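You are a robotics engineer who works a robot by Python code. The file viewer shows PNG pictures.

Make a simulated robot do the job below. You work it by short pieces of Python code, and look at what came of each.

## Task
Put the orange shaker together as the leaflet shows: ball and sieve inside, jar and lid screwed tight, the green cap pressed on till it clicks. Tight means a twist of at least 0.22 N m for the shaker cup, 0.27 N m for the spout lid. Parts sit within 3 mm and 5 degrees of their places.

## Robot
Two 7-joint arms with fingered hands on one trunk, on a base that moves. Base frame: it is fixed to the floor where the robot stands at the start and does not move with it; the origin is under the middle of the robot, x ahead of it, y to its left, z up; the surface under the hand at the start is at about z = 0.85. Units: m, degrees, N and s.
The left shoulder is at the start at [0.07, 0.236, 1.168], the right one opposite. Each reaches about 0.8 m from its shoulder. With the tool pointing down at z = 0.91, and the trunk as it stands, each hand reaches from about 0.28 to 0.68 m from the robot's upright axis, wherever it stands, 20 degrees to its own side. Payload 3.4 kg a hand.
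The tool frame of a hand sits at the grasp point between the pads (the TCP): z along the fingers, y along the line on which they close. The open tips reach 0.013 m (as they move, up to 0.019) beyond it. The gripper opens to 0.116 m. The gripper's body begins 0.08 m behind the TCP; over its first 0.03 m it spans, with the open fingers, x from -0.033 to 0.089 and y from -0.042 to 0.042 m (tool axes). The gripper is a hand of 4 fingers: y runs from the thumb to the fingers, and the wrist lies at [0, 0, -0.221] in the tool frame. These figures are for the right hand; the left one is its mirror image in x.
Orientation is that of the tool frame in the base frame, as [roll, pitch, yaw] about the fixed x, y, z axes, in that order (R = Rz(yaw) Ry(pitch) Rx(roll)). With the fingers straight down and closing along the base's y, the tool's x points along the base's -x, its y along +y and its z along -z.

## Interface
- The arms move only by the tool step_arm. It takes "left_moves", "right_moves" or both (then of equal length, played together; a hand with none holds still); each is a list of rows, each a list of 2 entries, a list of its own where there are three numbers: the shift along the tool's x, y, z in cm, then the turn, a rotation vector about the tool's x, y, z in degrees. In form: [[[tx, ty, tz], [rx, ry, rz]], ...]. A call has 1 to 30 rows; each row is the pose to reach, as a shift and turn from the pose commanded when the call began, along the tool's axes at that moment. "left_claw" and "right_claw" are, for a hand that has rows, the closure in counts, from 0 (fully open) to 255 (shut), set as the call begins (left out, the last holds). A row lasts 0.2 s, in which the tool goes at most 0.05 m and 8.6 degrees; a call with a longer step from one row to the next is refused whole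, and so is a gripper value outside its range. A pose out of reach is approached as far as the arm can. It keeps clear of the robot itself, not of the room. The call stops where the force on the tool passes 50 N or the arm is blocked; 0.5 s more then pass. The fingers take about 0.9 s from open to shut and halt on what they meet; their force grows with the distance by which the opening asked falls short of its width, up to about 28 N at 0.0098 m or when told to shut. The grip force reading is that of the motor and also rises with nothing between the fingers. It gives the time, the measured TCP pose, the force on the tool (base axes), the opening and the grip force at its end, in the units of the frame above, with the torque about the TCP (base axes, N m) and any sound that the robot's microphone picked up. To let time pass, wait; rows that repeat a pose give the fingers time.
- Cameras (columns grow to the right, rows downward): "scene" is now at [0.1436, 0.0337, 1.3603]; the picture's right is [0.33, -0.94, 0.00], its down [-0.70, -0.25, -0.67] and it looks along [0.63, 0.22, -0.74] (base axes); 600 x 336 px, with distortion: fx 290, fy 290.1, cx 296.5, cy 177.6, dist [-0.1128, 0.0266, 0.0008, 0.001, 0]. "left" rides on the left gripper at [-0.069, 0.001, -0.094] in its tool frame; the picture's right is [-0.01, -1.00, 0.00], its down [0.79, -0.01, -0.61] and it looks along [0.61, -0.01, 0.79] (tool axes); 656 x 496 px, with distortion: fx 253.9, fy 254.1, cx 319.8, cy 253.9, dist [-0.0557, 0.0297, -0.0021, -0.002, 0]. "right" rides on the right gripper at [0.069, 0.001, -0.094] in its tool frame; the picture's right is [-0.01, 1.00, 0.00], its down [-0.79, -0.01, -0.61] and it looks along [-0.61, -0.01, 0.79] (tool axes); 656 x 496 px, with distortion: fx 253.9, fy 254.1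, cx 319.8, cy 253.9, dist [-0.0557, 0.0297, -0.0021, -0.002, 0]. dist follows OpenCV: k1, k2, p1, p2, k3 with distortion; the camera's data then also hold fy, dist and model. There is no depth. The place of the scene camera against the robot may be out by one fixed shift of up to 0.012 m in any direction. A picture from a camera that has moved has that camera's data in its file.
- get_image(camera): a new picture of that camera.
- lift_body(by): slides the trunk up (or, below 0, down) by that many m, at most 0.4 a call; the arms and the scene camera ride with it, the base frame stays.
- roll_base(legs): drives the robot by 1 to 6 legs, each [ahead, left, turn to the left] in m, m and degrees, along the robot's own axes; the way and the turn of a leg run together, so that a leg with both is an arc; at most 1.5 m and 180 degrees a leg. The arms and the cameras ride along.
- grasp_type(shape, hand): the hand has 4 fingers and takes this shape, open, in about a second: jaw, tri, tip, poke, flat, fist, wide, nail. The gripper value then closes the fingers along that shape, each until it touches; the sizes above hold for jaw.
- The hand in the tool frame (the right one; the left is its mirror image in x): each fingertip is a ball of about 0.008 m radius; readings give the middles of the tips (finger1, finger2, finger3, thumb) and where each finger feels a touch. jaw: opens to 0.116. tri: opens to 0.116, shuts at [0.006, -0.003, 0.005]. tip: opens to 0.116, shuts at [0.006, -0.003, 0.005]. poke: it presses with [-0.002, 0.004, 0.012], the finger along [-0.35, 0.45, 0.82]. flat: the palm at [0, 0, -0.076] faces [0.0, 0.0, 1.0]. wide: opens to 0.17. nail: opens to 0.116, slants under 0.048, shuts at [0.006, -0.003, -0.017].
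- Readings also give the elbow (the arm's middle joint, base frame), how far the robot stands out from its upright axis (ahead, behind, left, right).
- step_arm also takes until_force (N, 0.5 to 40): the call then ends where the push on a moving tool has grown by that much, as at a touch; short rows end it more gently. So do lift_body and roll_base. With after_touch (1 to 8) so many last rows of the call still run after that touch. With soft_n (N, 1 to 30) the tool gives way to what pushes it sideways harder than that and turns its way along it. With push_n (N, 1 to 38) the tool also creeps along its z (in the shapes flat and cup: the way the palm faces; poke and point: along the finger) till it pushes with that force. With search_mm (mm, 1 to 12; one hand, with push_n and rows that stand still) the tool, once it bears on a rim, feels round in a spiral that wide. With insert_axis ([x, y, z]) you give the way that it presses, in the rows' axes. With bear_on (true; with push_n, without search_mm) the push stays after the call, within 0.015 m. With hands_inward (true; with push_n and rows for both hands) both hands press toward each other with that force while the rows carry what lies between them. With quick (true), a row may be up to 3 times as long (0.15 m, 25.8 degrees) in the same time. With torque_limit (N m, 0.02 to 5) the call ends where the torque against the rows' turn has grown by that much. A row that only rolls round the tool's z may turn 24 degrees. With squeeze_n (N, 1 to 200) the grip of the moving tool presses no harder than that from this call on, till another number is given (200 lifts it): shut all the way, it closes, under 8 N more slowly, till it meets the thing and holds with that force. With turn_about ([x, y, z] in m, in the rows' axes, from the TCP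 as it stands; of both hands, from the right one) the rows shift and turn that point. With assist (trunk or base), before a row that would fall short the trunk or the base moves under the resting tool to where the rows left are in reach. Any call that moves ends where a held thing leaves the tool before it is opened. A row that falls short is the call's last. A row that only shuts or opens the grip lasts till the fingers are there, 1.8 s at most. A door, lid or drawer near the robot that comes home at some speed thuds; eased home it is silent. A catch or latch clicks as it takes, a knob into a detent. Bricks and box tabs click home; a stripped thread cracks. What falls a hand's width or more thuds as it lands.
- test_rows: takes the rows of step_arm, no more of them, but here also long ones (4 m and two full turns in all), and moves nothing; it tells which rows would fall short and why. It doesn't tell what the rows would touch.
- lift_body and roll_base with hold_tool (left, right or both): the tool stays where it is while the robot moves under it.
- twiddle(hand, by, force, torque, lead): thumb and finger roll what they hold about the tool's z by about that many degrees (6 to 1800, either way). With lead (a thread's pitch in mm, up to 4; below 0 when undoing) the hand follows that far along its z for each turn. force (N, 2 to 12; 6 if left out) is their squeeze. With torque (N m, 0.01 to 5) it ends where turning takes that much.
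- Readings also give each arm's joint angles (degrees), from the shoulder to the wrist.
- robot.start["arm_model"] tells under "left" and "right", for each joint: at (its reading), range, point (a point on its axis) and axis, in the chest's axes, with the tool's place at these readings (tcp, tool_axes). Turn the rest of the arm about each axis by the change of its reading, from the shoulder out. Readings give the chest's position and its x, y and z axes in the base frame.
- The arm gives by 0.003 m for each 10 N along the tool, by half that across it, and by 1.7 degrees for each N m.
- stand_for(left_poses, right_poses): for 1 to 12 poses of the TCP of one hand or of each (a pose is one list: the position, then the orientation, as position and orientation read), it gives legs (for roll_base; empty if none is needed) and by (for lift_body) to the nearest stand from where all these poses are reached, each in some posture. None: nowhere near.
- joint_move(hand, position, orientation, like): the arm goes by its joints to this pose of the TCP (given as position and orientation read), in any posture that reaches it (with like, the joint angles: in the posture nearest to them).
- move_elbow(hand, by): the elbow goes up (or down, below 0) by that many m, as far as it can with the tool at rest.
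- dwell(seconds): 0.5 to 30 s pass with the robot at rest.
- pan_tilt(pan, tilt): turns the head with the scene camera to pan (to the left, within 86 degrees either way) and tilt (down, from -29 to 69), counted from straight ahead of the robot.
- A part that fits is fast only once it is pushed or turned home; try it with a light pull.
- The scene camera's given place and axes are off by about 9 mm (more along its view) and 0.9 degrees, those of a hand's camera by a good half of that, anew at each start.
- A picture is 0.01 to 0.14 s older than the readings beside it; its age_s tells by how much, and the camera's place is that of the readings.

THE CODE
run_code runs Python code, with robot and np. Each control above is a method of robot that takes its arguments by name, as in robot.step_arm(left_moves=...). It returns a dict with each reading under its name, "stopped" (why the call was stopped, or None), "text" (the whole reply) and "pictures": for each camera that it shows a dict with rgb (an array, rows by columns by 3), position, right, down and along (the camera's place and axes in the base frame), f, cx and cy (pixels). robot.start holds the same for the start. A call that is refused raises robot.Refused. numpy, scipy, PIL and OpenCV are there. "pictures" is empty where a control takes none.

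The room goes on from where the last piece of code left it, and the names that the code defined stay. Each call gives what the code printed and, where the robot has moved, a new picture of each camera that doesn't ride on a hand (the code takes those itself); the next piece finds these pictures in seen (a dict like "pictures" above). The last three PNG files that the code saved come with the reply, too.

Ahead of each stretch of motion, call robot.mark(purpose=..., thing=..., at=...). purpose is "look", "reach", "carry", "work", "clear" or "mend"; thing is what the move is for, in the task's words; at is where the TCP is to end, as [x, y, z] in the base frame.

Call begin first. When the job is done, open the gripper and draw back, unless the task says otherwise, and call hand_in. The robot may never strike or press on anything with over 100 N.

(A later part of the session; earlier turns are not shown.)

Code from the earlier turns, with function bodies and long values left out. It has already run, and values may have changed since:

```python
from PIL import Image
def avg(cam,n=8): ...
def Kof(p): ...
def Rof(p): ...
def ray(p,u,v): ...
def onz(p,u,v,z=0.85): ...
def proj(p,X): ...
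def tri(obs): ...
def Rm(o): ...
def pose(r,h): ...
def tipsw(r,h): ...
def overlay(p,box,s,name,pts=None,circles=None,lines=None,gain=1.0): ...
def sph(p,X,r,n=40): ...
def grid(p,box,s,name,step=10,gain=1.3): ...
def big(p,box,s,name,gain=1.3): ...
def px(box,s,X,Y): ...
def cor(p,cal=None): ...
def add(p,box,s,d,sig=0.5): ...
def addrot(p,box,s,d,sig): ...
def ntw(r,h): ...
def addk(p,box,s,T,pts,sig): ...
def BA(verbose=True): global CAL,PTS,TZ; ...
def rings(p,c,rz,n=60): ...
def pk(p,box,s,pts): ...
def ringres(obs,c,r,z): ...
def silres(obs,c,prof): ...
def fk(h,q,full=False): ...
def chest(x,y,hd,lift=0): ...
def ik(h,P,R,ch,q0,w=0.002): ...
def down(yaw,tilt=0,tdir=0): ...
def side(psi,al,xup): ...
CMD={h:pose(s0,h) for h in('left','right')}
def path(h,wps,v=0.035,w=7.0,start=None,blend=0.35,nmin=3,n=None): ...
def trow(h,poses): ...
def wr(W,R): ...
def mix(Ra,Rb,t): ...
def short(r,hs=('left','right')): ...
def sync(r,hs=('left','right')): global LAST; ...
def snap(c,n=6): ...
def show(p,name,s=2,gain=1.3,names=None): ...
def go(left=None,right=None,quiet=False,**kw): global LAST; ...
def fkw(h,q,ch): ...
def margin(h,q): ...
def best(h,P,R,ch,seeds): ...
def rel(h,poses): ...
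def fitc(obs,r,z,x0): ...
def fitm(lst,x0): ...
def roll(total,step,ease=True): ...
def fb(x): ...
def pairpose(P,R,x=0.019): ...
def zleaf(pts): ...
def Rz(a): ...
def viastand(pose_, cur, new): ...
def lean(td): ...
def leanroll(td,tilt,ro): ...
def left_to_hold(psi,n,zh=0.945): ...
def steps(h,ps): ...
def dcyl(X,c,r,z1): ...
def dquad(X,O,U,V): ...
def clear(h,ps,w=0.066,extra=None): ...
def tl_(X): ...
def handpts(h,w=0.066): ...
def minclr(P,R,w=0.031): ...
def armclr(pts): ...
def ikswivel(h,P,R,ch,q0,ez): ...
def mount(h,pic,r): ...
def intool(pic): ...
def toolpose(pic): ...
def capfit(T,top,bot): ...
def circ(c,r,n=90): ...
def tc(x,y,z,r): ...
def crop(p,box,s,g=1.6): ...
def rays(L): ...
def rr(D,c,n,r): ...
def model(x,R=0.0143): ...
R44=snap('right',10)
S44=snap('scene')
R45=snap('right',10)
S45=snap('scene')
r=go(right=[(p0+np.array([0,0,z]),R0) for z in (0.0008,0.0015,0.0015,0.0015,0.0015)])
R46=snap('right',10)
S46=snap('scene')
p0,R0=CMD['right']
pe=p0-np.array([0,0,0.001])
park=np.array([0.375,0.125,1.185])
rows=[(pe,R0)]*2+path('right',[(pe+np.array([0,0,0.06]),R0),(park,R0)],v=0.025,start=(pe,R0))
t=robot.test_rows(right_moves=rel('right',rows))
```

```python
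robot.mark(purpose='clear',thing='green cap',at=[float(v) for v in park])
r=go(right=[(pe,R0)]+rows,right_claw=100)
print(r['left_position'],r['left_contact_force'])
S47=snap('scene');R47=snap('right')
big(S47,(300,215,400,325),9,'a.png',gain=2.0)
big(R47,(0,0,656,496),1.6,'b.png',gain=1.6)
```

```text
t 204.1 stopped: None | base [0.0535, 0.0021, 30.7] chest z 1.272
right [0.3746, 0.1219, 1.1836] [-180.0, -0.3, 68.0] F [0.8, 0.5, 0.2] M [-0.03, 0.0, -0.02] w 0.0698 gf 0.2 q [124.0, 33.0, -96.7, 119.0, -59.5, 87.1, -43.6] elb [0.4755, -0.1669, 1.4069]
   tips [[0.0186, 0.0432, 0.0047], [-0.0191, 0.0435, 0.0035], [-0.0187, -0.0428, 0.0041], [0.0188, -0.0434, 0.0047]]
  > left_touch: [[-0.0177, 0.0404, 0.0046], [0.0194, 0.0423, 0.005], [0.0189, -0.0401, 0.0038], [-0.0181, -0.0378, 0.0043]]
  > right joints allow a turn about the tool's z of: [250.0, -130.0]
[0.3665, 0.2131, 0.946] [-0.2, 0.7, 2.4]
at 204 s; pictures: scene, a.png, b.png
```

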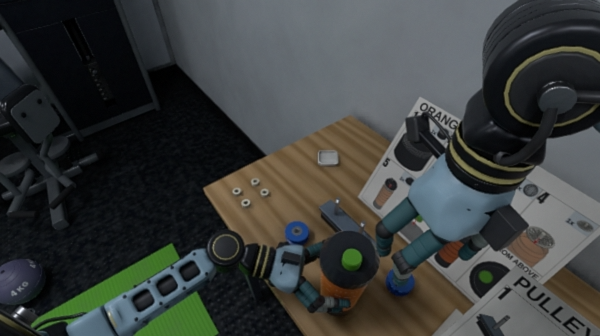

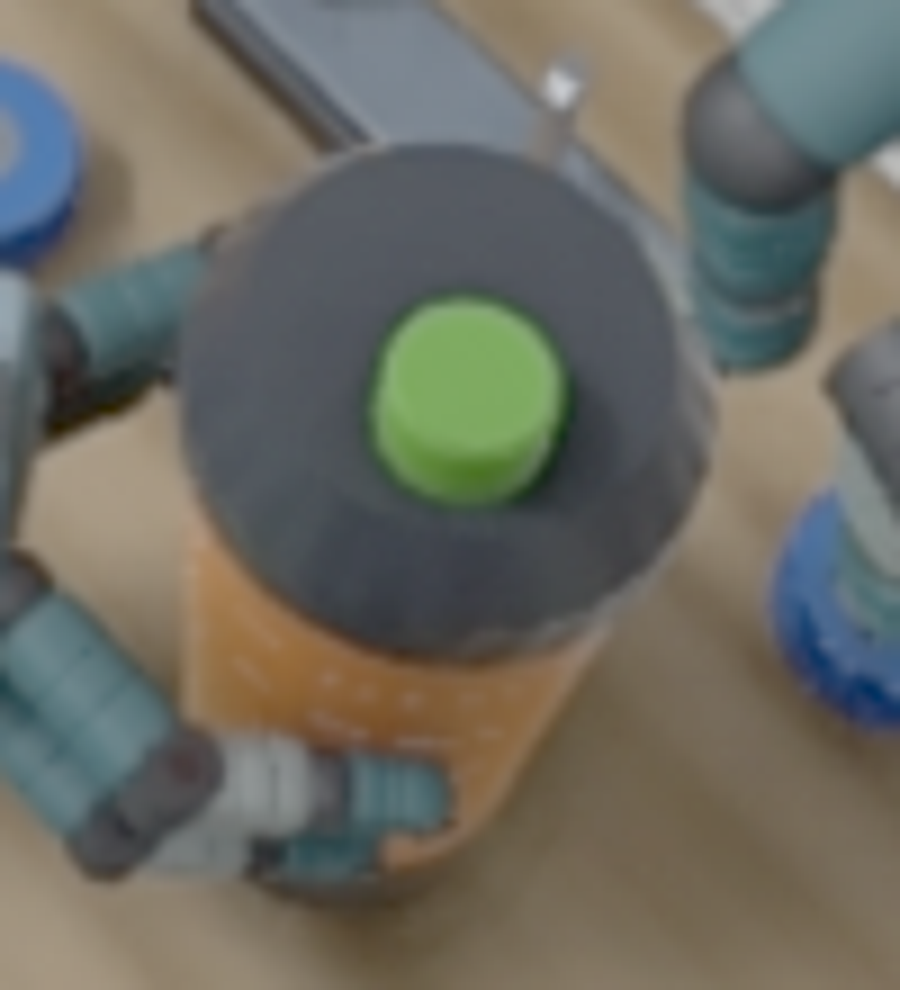

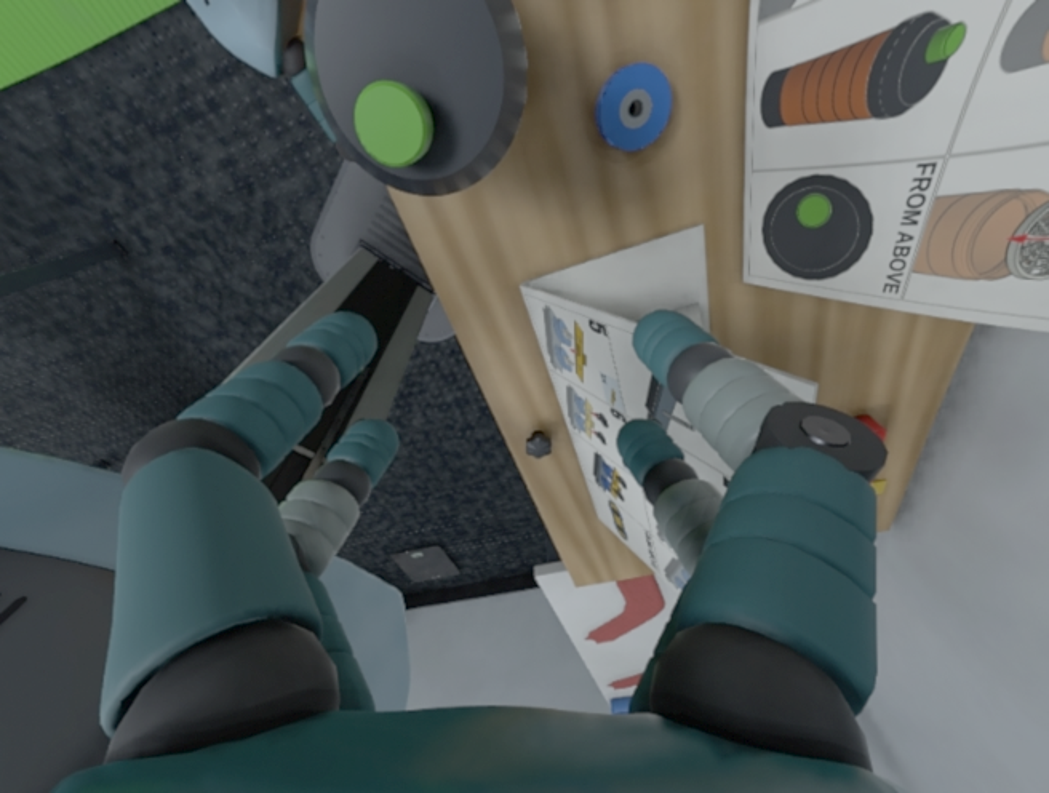

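```python
pl,Rl=CMD['left'];print(pl,Rl[:,2])
outp=pl-0.12*Rl[:,2]
lrows=[(pl,Rl)]*3+path('left',[(outp,Rl)],v=0.025)
t=robot.test_rows(left_moves=rel('left',lrows));print(len(lrows),outp,t['text'])
print(clear('left',lrows[3:],0.116))
```

```text
[0.3666 0.2132 0.9462] [ 0.6409 -0.7239 -0.2554]
10 [0.2897 0.3001 0.9769] every row is in reach
left fingertips at the last pose, as now bent (base frame): [[0.256, 0.27, 0.956], [0.261, 0.261, 0.993], [0.33, 0.322, 0.993], [0.322, 0.328, 0.957]]
{'cup': (0.021, 0), 'pleaf': (0.137, 0), 'oleaf': (0.158, 0), 'knob': (0.055, 0), 'pu1': (0.064, 3), 'pu2': (0.13, 0), 'pins': (0.043, 0), 'lhand': (-0.103, 0)}
at 204 s; pictures: scene
```

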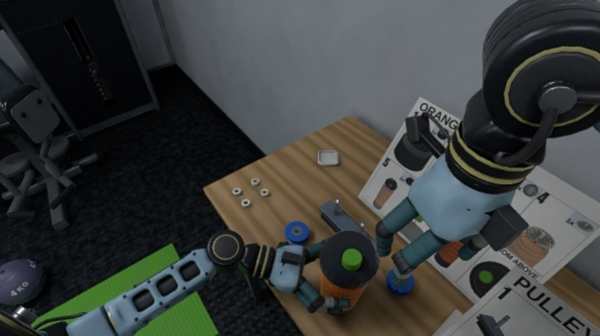

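```python
robot.mark(purpose='clear',thing='shaker cup',at=[round(float(v),4) for v in outp])
r=go(left=lrows,left_claw=0)
S48=snap('scene');L48=snap('left');R48=snap('right')
big(S48,(190,100,600,336),2.8,'a.png',gain=1.6)
big(L48,(0,0,656,496),1.6,'b.png',gain=1.5)
big(R48,(150,0,450,200),3.5,'c.png',gain=1.6)
```

```text
t 207.4 stopped: None | base [0.0535, 0.0021, 30.7] chest z 1.272
left [0.2901, 0.2986, 0.9761] [-179.4, -75.2, -49.2] F [-0.3, 0.5, -0.6] M [0.02, 0.01, 0.01] w 0.1159 gf 0.1 q [-21.5, 32.8, 3.8, 115.4, 105.3, -70.1, -172.6] elb [-0.1349, 0.3406, 1.0473]
   tips [[-0.0189, 0.0657, 0.0052], [0.0188, 0.066, 0.0054], [0.0193, -0.0662, 0.0053], [-0.017, -0.066, 0.0044]]
  > left joints allow a turn about the tool's z of: [0.0, -360.0]
at 207 s; pictures: scene, a.png, b.png, c.png
```

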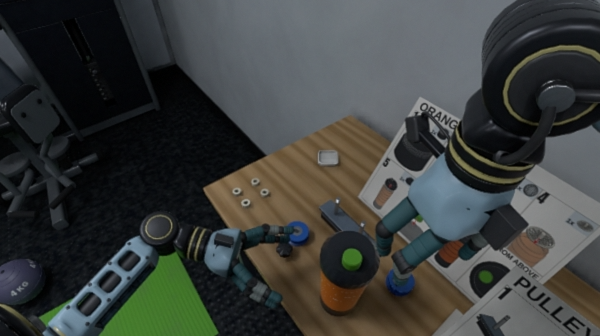

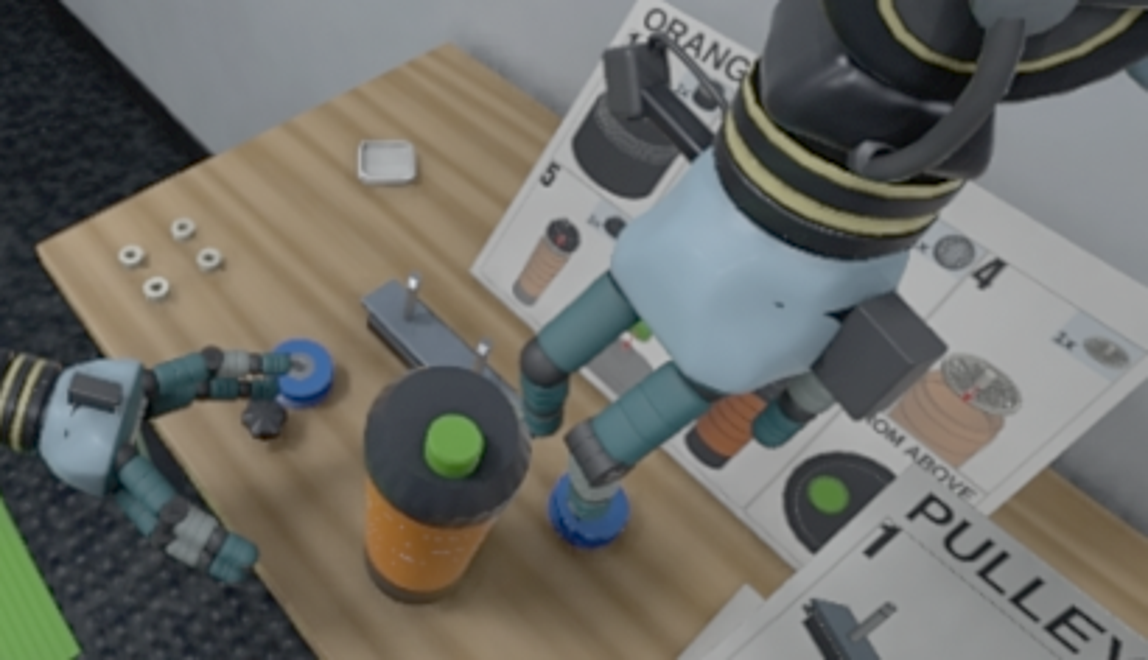

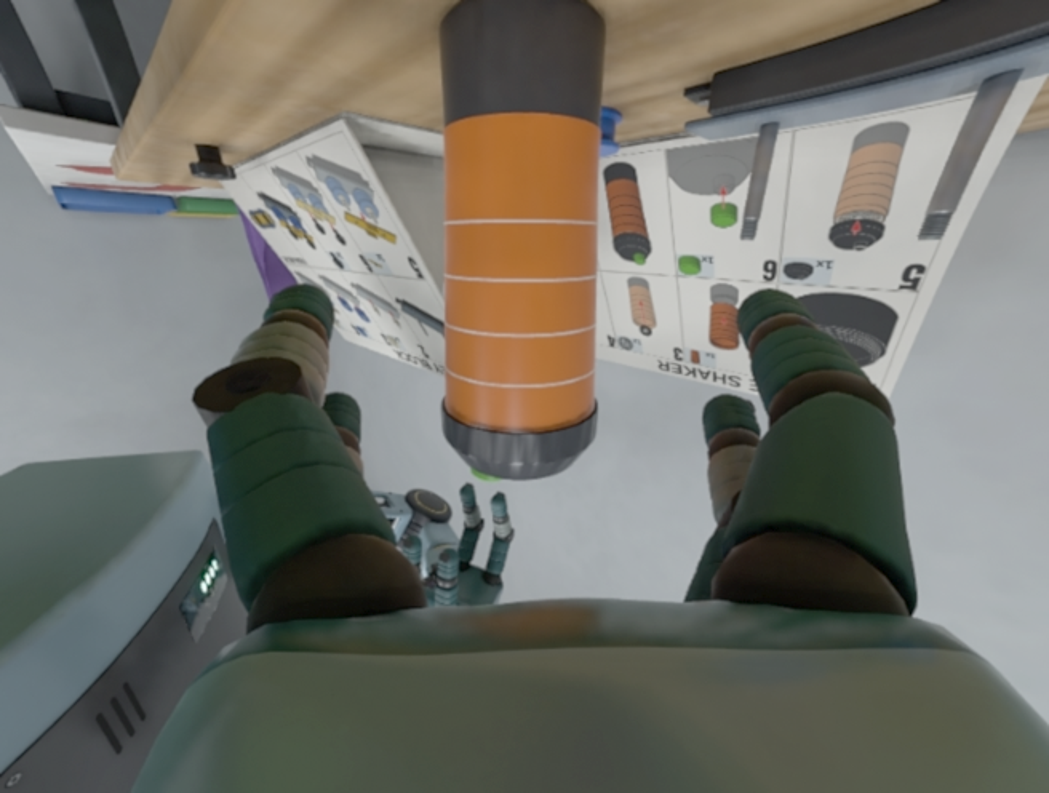

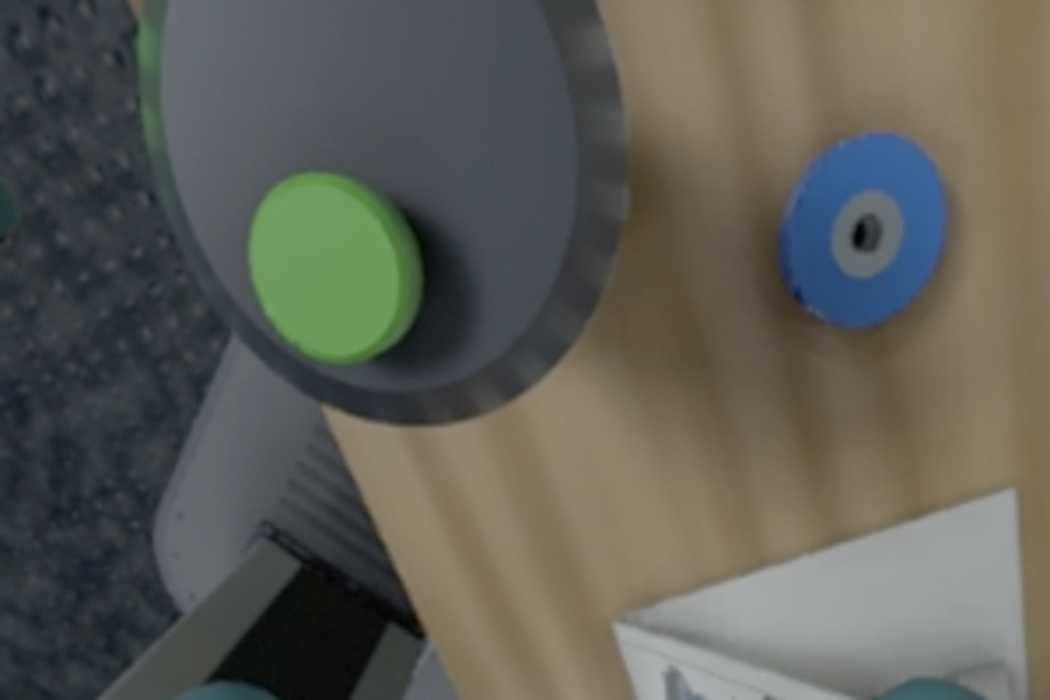

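Request:
hand_in()

```text
Handed in.
```

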